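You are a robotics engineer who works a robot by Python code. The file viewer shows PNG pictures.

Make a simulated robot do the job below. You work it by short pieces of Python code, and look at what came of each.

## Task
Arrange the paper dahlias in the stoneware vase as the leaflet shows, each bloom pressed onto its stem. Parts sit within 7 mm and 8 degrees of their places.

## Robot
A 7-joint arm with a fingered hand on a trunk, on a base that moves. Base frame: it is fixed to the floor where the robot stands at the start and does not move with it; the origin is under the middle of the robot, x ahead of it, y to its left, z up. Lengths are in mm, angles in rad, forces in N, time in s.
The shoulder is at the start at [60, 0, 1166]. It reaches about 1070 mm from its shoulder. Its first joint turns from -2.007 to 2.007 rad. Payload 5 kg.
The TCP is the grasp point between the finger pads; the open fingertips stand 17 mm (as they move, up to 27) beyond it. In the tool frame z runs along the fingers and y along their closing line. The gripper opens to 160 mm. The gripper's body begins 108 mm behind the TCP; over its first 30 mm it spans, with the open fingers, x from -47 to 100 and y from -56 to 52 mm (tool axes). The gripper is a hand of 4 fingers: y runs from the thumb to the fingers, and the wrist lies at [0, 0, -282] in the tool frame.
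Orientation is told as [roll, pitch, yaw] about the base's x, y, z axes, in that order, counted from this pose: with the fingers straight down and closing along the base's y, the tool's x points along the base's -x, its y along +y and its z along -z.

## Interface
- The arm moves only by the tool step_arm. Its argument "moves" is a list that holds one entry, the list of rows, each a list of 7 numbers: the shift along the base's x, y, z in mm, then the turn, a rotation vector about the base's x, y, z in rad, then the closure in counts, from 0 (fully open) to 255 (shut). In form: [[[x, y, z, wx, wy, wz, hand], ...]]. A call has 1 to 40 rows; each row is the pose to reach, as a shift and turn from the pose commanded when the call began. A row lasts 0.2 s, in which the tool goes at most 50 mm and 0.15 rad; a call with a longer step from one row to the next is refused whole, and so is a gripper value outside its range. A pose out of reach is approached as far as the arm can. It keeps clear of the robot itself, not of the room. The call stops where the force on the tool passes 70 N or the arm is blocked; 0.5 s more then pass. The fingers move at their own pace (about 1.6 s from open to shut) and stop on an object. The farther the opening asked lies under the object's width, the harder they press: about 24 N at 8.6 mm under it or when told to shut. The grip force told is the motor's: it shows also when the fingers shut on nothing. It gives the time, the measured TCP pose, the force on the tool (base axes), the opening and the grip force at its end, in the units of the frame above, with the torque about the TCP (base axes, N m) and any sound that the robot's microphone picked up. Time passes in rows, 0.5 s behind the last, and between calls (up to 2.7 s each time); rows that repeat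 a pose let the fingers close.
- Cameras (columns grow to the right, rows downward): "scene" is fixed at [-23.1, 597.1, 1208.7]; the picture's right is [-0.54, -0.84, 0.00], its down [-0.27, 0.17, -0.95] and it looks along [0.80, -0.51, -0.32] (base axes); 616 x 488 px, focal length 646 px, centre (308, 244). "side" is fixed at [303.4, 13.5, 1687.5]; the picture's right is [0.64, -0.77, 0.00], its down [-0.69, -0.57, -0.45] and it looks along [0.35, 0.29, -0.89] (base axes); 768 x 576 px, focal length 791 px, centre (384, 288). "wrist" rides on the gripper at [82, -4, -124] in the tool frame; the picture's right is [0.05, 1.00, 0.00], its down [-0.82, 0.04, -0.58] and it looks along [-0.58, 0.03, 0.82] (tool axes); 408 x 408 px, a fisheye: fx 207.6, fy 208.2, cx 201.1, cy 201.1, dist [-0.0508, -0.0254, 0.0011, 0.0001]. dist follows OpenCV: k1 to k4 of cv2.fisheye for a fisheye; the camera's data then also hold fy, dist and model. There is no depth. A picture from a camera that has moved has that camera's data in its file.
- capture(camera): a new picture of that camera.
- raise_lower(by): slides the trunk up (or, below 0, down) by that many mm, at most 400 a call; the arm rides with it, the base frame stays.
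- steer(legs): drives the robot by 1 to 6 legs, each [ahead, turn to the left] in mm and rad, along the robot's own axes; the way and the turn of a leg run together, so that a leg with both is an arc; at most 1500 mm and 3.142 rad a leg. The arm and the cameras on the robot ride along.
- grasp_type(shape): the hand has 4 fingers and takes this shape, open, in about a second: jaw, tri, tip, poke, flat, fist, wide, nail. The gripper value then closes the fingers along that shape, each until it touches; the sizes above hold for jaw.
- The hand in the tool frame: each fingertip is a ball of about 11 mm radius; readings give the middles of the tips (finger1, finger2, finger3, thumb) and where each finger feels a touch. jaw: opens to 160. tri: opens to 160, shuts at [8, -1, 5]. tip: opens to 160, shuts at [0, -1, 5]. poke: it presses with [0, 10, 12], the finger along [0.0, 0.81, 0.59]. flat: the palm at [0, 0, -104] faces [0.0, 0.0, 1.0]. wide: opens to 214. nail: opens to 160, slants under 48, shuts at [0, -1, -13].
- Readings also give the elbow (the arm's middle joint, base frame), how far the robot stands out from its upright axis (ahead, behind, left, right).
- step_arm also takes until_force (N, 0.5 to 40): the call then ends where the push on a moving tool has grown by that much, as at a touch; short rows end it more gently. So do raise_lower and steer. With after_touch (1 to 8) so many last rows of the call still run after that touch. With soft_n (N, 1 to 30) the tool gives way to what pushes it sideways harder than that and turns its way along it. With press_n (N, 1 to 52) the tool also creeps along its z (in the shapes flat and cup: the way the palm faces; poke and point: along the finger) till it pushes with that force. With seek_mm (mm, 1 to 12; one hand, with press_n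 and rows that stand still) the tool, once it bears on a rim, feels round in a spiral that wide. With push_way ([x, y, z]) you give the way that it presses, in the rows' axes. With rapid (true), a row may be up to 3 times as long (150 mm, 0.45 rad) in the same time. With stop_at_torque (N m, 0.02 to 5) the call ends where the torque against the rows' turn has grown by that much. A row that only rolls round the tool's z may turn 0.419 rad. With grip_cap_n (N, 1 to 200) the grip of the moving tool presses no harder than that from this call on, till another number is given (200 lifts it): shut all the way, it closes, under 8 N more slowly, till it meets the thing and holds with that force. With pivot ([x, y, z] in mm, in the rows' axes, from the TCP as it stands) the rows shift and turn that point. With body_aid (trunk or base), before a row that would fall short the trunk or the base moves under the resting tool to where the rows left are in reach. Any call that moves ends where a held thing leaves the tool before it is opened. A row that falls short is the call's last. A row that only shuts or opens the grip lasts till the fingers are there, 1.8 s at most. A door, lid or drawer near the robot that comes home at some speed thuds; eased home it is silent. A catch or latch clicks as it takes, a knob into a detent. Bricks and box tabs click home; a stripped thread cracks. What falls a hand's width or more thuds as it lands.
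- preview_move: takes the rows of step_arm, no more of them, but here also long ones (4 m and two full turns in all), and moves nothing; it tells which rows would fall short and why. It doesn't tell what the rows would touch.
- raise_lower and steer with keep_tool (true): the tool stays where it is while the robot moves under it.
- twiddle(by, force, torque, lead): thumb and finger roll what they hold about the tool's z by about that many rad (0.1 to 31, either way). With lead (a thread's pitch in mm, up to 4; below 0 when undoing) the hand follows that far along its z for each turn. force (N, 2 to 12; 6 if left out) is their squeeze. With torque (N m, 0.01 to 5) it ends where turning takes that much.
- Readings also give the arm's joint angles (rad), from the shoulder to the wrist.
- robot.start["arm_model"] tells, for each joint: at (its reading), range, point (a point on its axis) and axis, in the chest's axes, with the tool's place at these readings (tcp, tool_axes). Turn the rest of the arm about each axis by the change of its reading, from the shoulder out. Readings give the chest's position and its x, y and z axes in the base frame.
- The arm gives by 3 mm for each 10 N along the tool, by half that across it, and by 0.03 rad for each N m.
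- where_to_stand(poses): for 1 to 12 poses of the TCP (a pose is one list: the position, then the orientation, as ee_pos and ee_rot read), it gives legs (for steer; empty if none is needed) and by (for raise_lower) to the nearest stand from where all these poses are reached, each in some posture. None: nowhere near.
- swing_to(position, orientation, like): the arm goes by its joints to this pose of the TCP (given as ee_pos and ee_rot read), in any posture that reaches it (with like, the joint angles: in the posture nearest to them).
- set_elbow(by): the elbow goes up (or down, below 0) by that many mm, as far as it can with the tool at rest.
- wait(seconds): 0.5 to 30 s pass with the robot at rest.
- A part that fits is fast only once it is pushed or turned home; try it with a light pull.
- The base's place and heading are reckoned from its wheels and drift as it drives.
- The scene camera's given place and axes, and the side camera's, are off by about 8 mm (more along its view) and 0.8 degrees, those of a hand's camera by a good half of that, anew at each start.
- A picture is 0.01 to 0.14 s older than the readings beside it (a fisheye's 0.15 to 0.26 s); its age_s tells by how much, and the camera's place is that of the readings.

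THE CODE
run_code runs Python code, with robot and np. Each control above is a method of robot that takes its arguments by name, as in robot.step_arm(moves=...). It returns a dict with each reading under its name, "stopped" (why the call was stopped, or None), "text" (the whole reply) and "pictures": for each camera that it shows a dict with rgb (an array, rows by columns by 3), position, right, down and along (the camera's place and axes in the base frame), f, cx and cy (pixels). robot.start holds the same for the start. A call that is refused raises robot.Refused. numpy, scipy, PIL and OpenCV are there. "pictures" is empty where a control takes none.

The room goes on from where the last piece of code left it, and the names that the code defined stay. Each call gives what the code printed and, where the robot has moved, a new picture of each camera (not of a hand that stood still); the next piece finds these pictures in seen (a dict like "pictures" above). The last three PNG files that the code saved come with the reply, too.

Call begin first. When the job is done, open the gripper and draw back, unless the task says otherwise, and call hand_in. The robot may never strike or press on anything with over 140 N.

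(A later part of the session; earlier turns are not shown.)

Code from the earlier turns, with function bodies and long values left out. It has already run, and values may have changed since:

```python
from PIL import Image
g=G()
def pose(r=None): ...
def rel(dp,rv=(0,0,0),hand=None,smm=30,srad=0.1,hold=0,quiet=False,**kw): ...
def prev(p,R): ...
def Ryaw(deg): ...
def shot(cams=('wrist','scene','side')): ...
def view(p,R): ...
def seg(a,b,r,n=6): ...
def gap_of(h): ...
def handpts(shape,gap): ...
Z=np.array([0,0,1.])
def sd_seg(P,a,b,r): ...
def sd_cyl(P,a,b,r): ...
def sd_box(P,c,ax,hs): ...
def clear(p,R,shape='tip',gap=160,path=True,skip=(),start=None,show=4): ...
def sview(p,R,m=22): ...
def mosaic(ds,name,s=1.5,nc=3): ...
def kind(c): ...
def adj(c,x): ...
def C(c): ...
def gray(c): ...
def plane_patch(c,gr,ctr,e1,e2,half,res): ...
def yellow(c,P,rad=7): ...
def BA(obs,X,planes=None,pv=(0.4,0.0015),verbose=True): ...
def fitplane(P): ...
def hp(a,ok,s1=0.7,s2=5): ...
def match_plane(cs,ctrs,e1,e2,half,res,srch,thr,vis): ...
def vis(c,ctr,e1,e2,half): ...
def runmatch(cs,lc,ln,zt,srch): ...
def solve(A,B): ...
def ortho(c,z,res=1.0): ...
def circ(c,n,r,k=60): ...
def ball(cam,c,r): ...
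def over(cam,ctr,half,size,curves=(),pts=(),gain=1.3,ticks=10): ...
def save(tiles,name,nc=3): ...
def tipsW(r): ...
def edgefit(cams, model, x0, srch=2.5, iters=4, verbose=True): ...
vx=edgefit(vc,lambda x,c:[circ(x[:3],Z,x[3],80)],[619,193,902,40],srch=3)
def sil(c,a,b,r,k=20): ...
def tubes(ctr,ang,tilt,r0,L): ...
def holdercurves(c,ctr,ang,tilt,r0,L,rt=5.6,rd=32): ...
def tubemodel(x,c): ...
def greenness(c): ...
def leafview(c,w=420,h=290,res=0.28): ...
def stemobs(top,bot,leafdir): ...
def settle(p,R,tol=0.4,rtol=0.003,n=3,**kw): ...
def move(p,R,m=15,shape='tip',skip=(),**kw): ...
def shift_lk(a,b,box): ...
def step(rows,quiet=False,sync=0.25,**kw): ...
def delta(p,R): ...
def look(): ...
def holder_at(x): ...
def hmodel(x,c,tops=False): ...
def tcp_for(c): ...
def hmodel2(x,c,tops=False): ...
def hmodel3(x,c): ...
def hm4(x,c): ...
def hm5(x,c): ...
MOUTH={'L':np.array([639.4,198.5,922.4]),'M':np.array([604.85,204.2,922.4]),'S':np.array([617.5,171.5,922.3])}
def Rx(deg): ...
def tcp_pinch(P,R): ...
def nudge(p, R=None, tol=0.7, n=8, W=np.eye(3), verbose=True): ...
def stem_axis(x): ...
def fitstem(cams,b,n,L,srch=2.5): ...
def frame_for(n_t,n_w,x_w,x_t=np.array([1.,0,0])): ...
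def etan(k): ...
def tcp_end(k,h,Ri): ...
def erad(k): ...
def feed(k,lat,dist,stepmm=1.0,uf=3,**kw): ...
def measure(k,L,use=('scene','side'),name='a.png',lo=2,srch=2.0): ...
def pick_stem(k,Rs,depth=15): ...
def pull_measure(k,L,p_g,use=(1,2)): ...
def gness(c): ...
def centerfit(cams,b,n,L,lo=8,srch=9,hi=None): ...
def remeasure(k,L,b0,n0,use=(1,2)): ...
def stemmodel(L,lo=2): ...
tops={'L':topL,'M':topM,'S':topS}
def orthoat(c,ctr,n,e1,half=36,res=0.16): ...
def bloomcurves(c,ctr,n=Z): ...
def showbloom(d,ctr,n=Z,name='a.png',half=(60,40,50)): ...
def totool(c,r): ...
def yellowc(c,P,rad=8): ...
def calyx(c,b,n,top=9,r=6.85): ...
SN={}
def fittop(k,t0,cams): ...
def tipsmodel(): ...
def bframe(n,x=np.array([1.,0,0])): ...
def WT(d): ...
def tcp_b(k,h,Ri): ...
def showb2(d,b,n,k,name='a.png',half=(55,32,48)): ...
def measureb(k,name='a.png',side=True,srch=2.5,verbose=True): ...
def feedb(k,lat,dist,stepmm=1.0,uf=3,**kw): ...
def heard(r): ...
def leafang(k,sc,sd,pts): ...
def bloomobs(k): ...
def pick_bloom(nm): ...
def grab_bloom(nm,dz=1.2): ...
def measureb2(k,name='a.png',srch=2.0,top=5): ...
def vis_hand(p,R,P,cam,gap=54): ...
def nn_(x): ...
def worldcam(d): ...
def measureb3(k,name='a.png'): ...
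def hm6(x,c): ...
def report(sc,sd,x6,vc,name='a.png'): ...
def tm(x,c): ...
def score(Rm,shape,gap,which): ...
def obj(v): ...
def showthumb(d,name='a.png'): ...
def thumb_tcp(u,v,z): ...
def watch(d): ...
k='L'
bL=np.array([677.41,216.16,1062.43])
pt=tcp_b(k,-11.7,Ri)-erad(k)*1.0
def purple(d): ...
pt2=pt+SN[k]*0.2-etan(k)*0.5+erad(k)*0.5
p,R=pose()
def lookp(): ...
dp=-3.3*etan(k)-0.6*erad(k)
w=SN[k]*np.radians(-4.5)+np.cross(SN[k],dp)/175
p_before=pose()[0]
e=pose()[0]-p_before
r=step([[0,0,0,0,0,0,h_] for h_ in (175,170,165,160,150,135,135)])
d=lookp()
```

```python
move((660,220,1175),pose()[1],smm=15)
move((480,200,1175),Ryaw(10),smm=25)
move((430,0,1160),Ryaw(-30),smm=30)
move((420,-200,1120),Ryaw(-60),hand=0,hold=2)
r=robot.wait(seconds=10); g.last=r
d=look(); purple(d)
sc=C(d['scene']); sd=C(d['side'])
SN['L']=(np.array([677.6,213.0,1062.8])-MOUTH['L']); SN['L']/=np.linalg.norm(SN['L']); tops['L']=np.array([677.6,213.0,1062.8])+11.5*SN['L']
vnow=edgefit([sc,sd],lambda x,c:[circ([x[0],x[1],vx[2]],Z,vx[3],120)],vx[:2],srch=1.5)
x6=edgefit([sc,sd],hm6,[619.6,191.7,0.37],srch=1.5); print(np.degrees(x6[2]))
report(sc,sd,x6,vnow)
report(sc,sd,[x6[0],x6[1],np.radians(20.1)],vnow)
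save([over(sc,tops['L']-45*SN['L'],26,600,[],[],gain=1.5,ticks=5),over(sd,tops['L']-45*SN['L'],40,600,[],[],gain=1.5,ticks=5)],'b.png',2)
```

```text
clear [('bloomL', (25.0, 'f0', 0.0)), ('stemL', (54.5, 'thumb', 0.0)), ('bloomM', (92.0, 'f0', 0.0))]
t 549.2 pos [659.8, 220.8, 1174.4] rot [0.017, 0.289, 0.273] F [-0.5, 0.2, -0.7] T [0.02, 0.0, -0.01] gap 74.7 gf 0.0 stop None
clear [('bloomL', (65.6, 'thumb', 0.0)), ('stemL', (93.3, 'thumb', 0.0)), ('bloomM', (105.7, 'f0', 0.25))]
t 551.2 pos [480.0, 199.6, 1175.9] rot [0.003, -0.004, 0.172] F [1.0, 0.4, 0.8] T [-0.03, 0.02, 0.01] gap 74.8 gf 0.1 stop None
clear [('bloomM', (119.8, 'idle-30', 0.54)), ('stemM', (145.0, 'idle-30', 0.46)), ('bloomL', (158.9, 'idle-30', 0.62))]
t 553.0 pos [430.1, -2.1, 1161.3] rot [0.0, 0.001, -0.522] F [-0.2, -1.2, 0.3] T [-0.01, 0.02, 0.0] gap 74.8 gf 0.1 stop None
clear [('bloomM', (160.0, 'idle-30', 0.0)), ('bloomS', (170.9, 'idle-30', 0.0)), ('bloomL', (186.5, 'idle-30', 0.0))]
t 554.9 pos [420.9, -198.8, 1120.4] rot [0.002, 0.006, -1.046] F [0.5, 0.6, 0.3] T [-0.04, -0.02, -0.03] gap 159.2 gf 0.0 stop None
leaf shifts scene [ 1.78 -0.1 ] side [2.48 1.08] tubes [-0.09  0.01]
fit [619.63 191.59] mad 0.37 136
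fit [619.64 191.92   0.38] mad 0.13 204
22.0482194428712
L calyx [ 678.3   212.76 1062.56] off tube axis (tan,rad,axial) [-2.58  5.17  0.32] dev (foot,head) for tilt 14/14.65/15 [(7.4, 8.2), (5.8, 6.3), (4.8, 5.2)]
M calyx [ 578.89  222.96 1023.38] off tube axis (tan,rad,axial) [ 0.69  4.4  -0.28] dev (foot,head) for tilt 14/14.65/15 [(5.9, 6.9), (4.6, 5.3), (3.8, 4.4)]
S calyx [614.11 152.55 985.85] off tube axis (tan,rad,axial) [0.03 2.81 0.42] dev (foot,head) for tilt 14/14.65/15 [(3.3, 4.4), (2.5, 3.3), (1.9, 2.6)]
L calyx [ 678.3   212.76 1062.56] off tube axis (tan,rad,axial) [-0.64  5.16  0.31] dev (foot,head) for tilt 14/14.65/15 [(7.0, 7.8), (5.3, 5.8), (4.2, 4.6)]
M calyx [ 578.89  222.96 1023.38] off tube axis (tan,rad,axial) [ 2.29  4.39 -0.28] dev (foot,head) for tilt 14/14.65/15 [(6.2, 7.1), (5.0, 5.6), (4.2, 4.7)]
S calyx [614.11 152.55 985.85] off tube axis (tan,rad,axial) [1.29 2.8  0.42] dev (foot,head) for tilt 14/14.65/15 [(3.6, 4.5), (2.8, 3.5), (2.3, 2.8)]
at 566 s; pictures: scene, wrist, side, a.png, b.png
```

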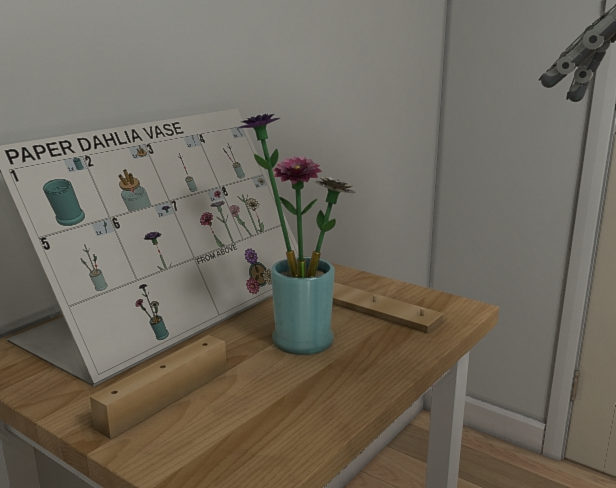

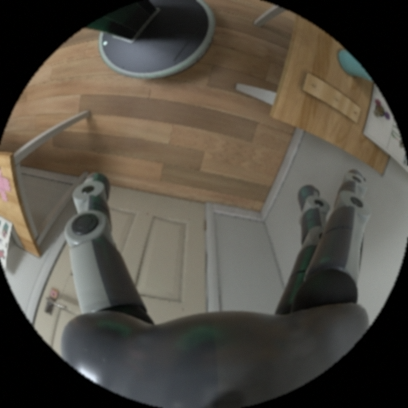

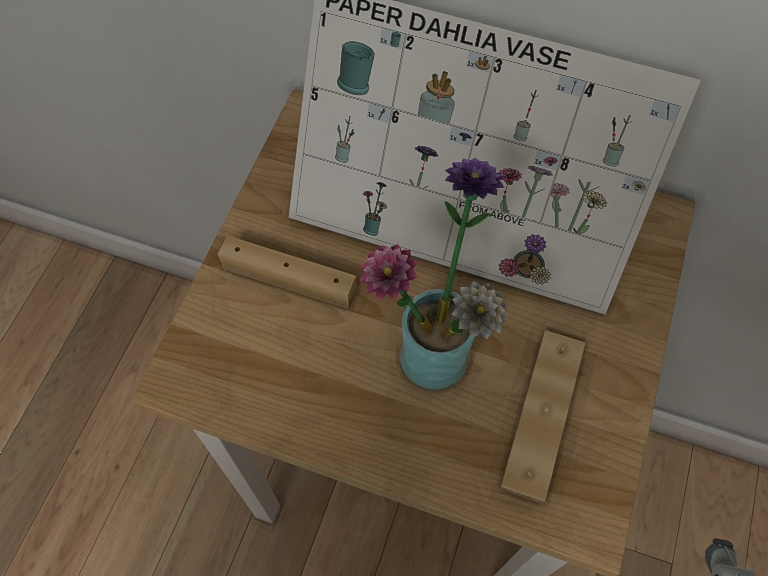

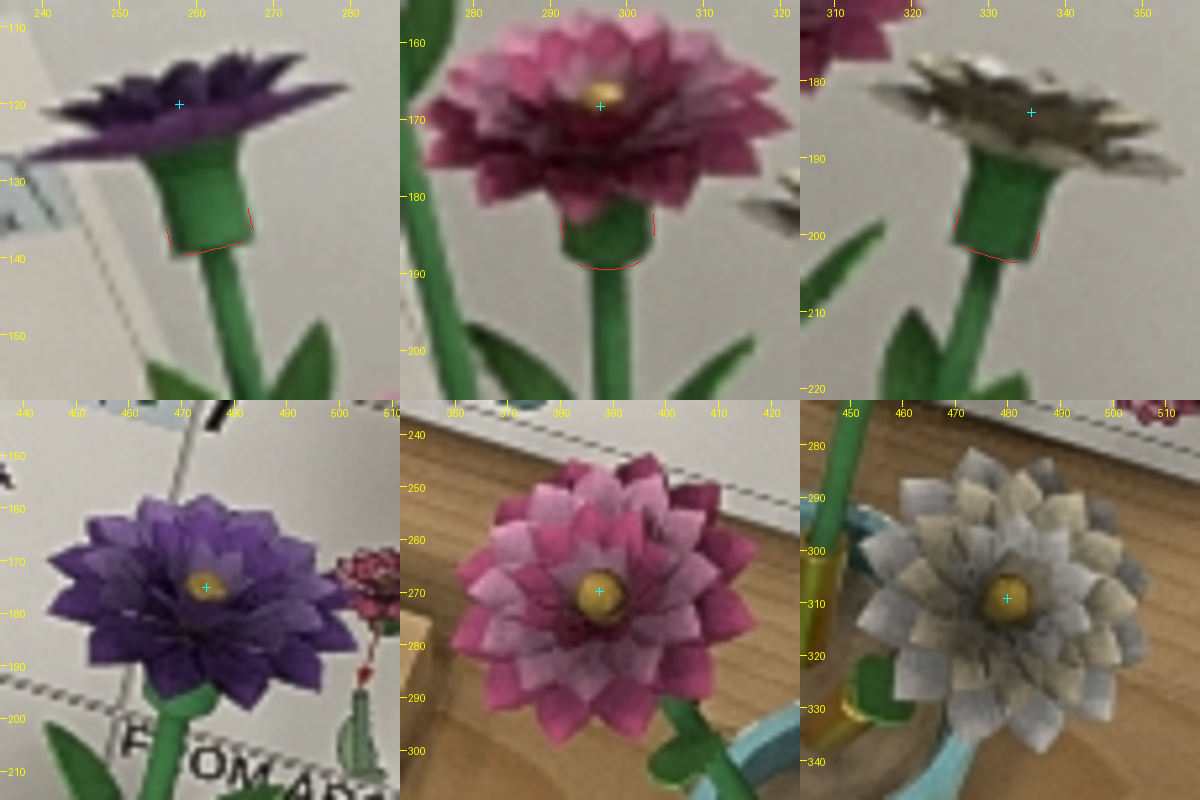

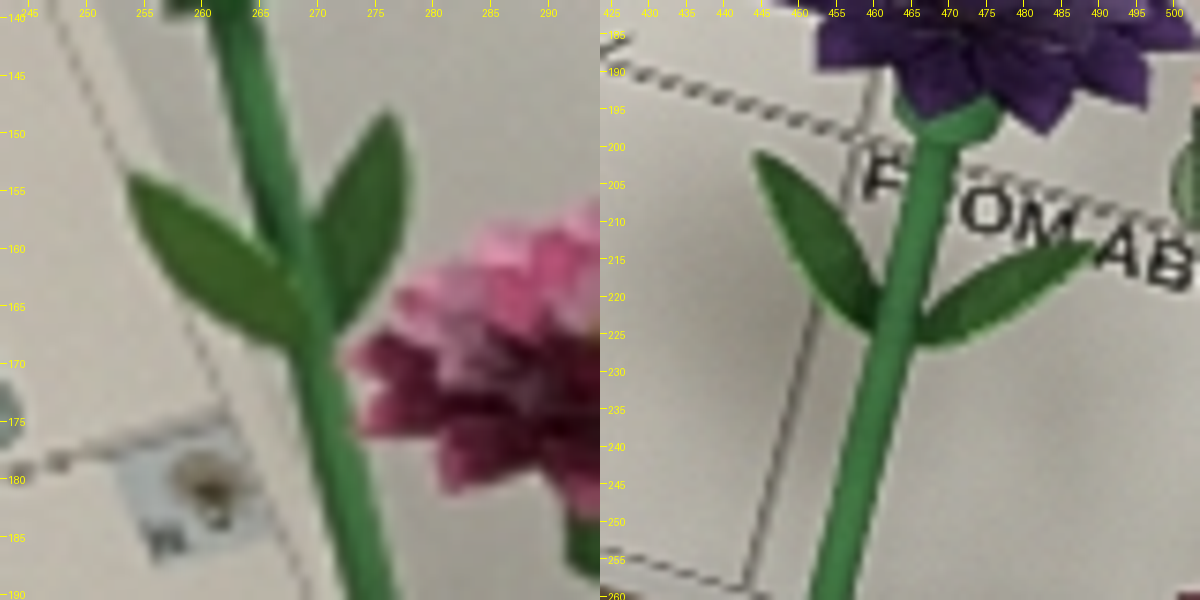

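```python
leafang('L',sc,sd,[((253.6,153.3),(443.8,200.4)),((276.0,147.8),(489.8,212.7))])
s0=robot.start['pictures']['scene']['rgb']; s1=d['scene']['rgb']
for nm,bx in (('vase',(262,318,345,358)),('rack',(85,395,125,442)),('board',(415,310,450,336)),('leaflet',(5,120,180,165))):
    print(nm,shift_lk(s0,s1,bx))
print(g.last['finger_gap'],g.last['ee_pos'])
```

```text
L span 45.272846160050634 turn ccw deg 1.6059506178836196 [array([-0.1, -0. ]), array([0. , 0.1])] [array([-0., -0.]), array([0., 0.])]
vase [-0.07  0.06]
rack [ 0.03 -0.06]
board [13.33 12.64]
leaflet [ 0. -0.]
159.2 [421.1, -199.0, 1120.3]
at 566 s; pictures: none, as the robot has not moved
```

```python
import cv2
def cr(im,bx,s): x0,y0,x1,y1=bx; return cv2.resize(im[y0:y1,x0:x1],None,fx=s,fy=s,interpolation=cv2.INTER_CUBIC)
Image.fromarray(np.hstack([cr(s0,(320,255,460,345),5),cr(s1,(320,255,460,345),5)])).save('a.png')
t0_=robot.start['pictures']['side']['rgb']; t1_=d['side']['rgb']
Image.fromarray(np.hstack([cr(t0_,(480,315,610,515),3),cr(t1_,(480,315,610,515),3)])).save('b.png')
```

```text
at 566 s; pictures: a.png, b.png
```

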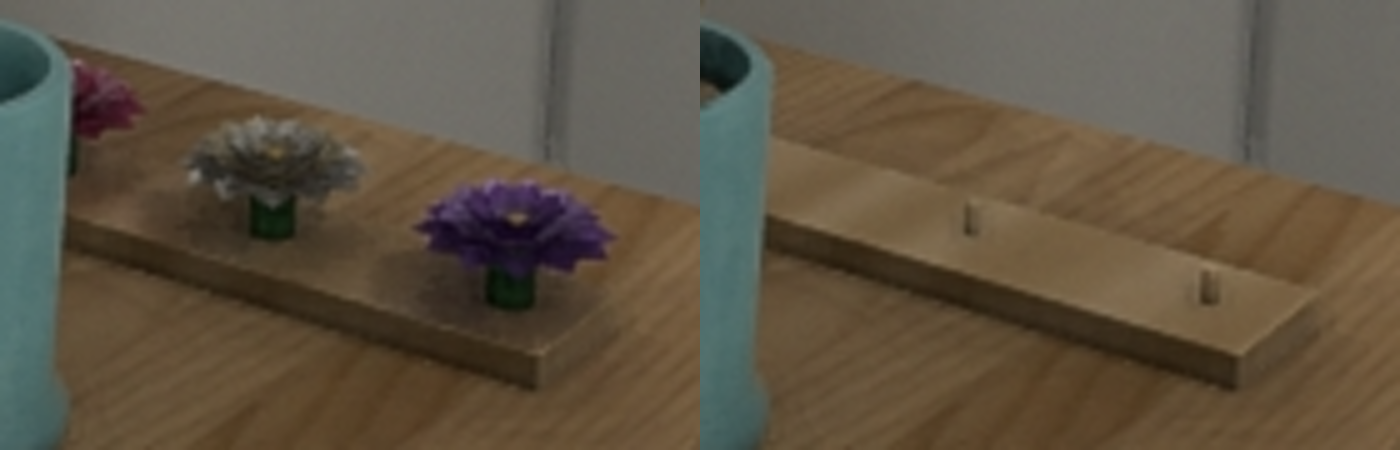

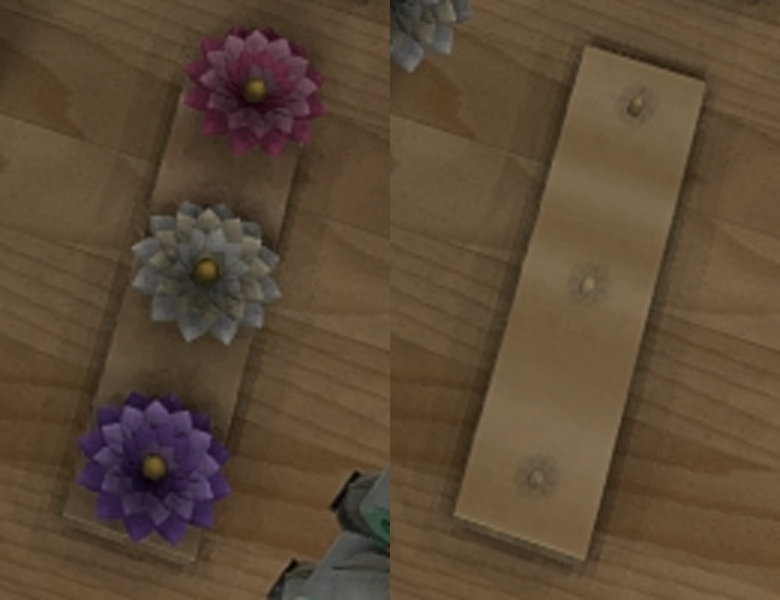

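Request:
hand_in()

```text
Handed in.
```

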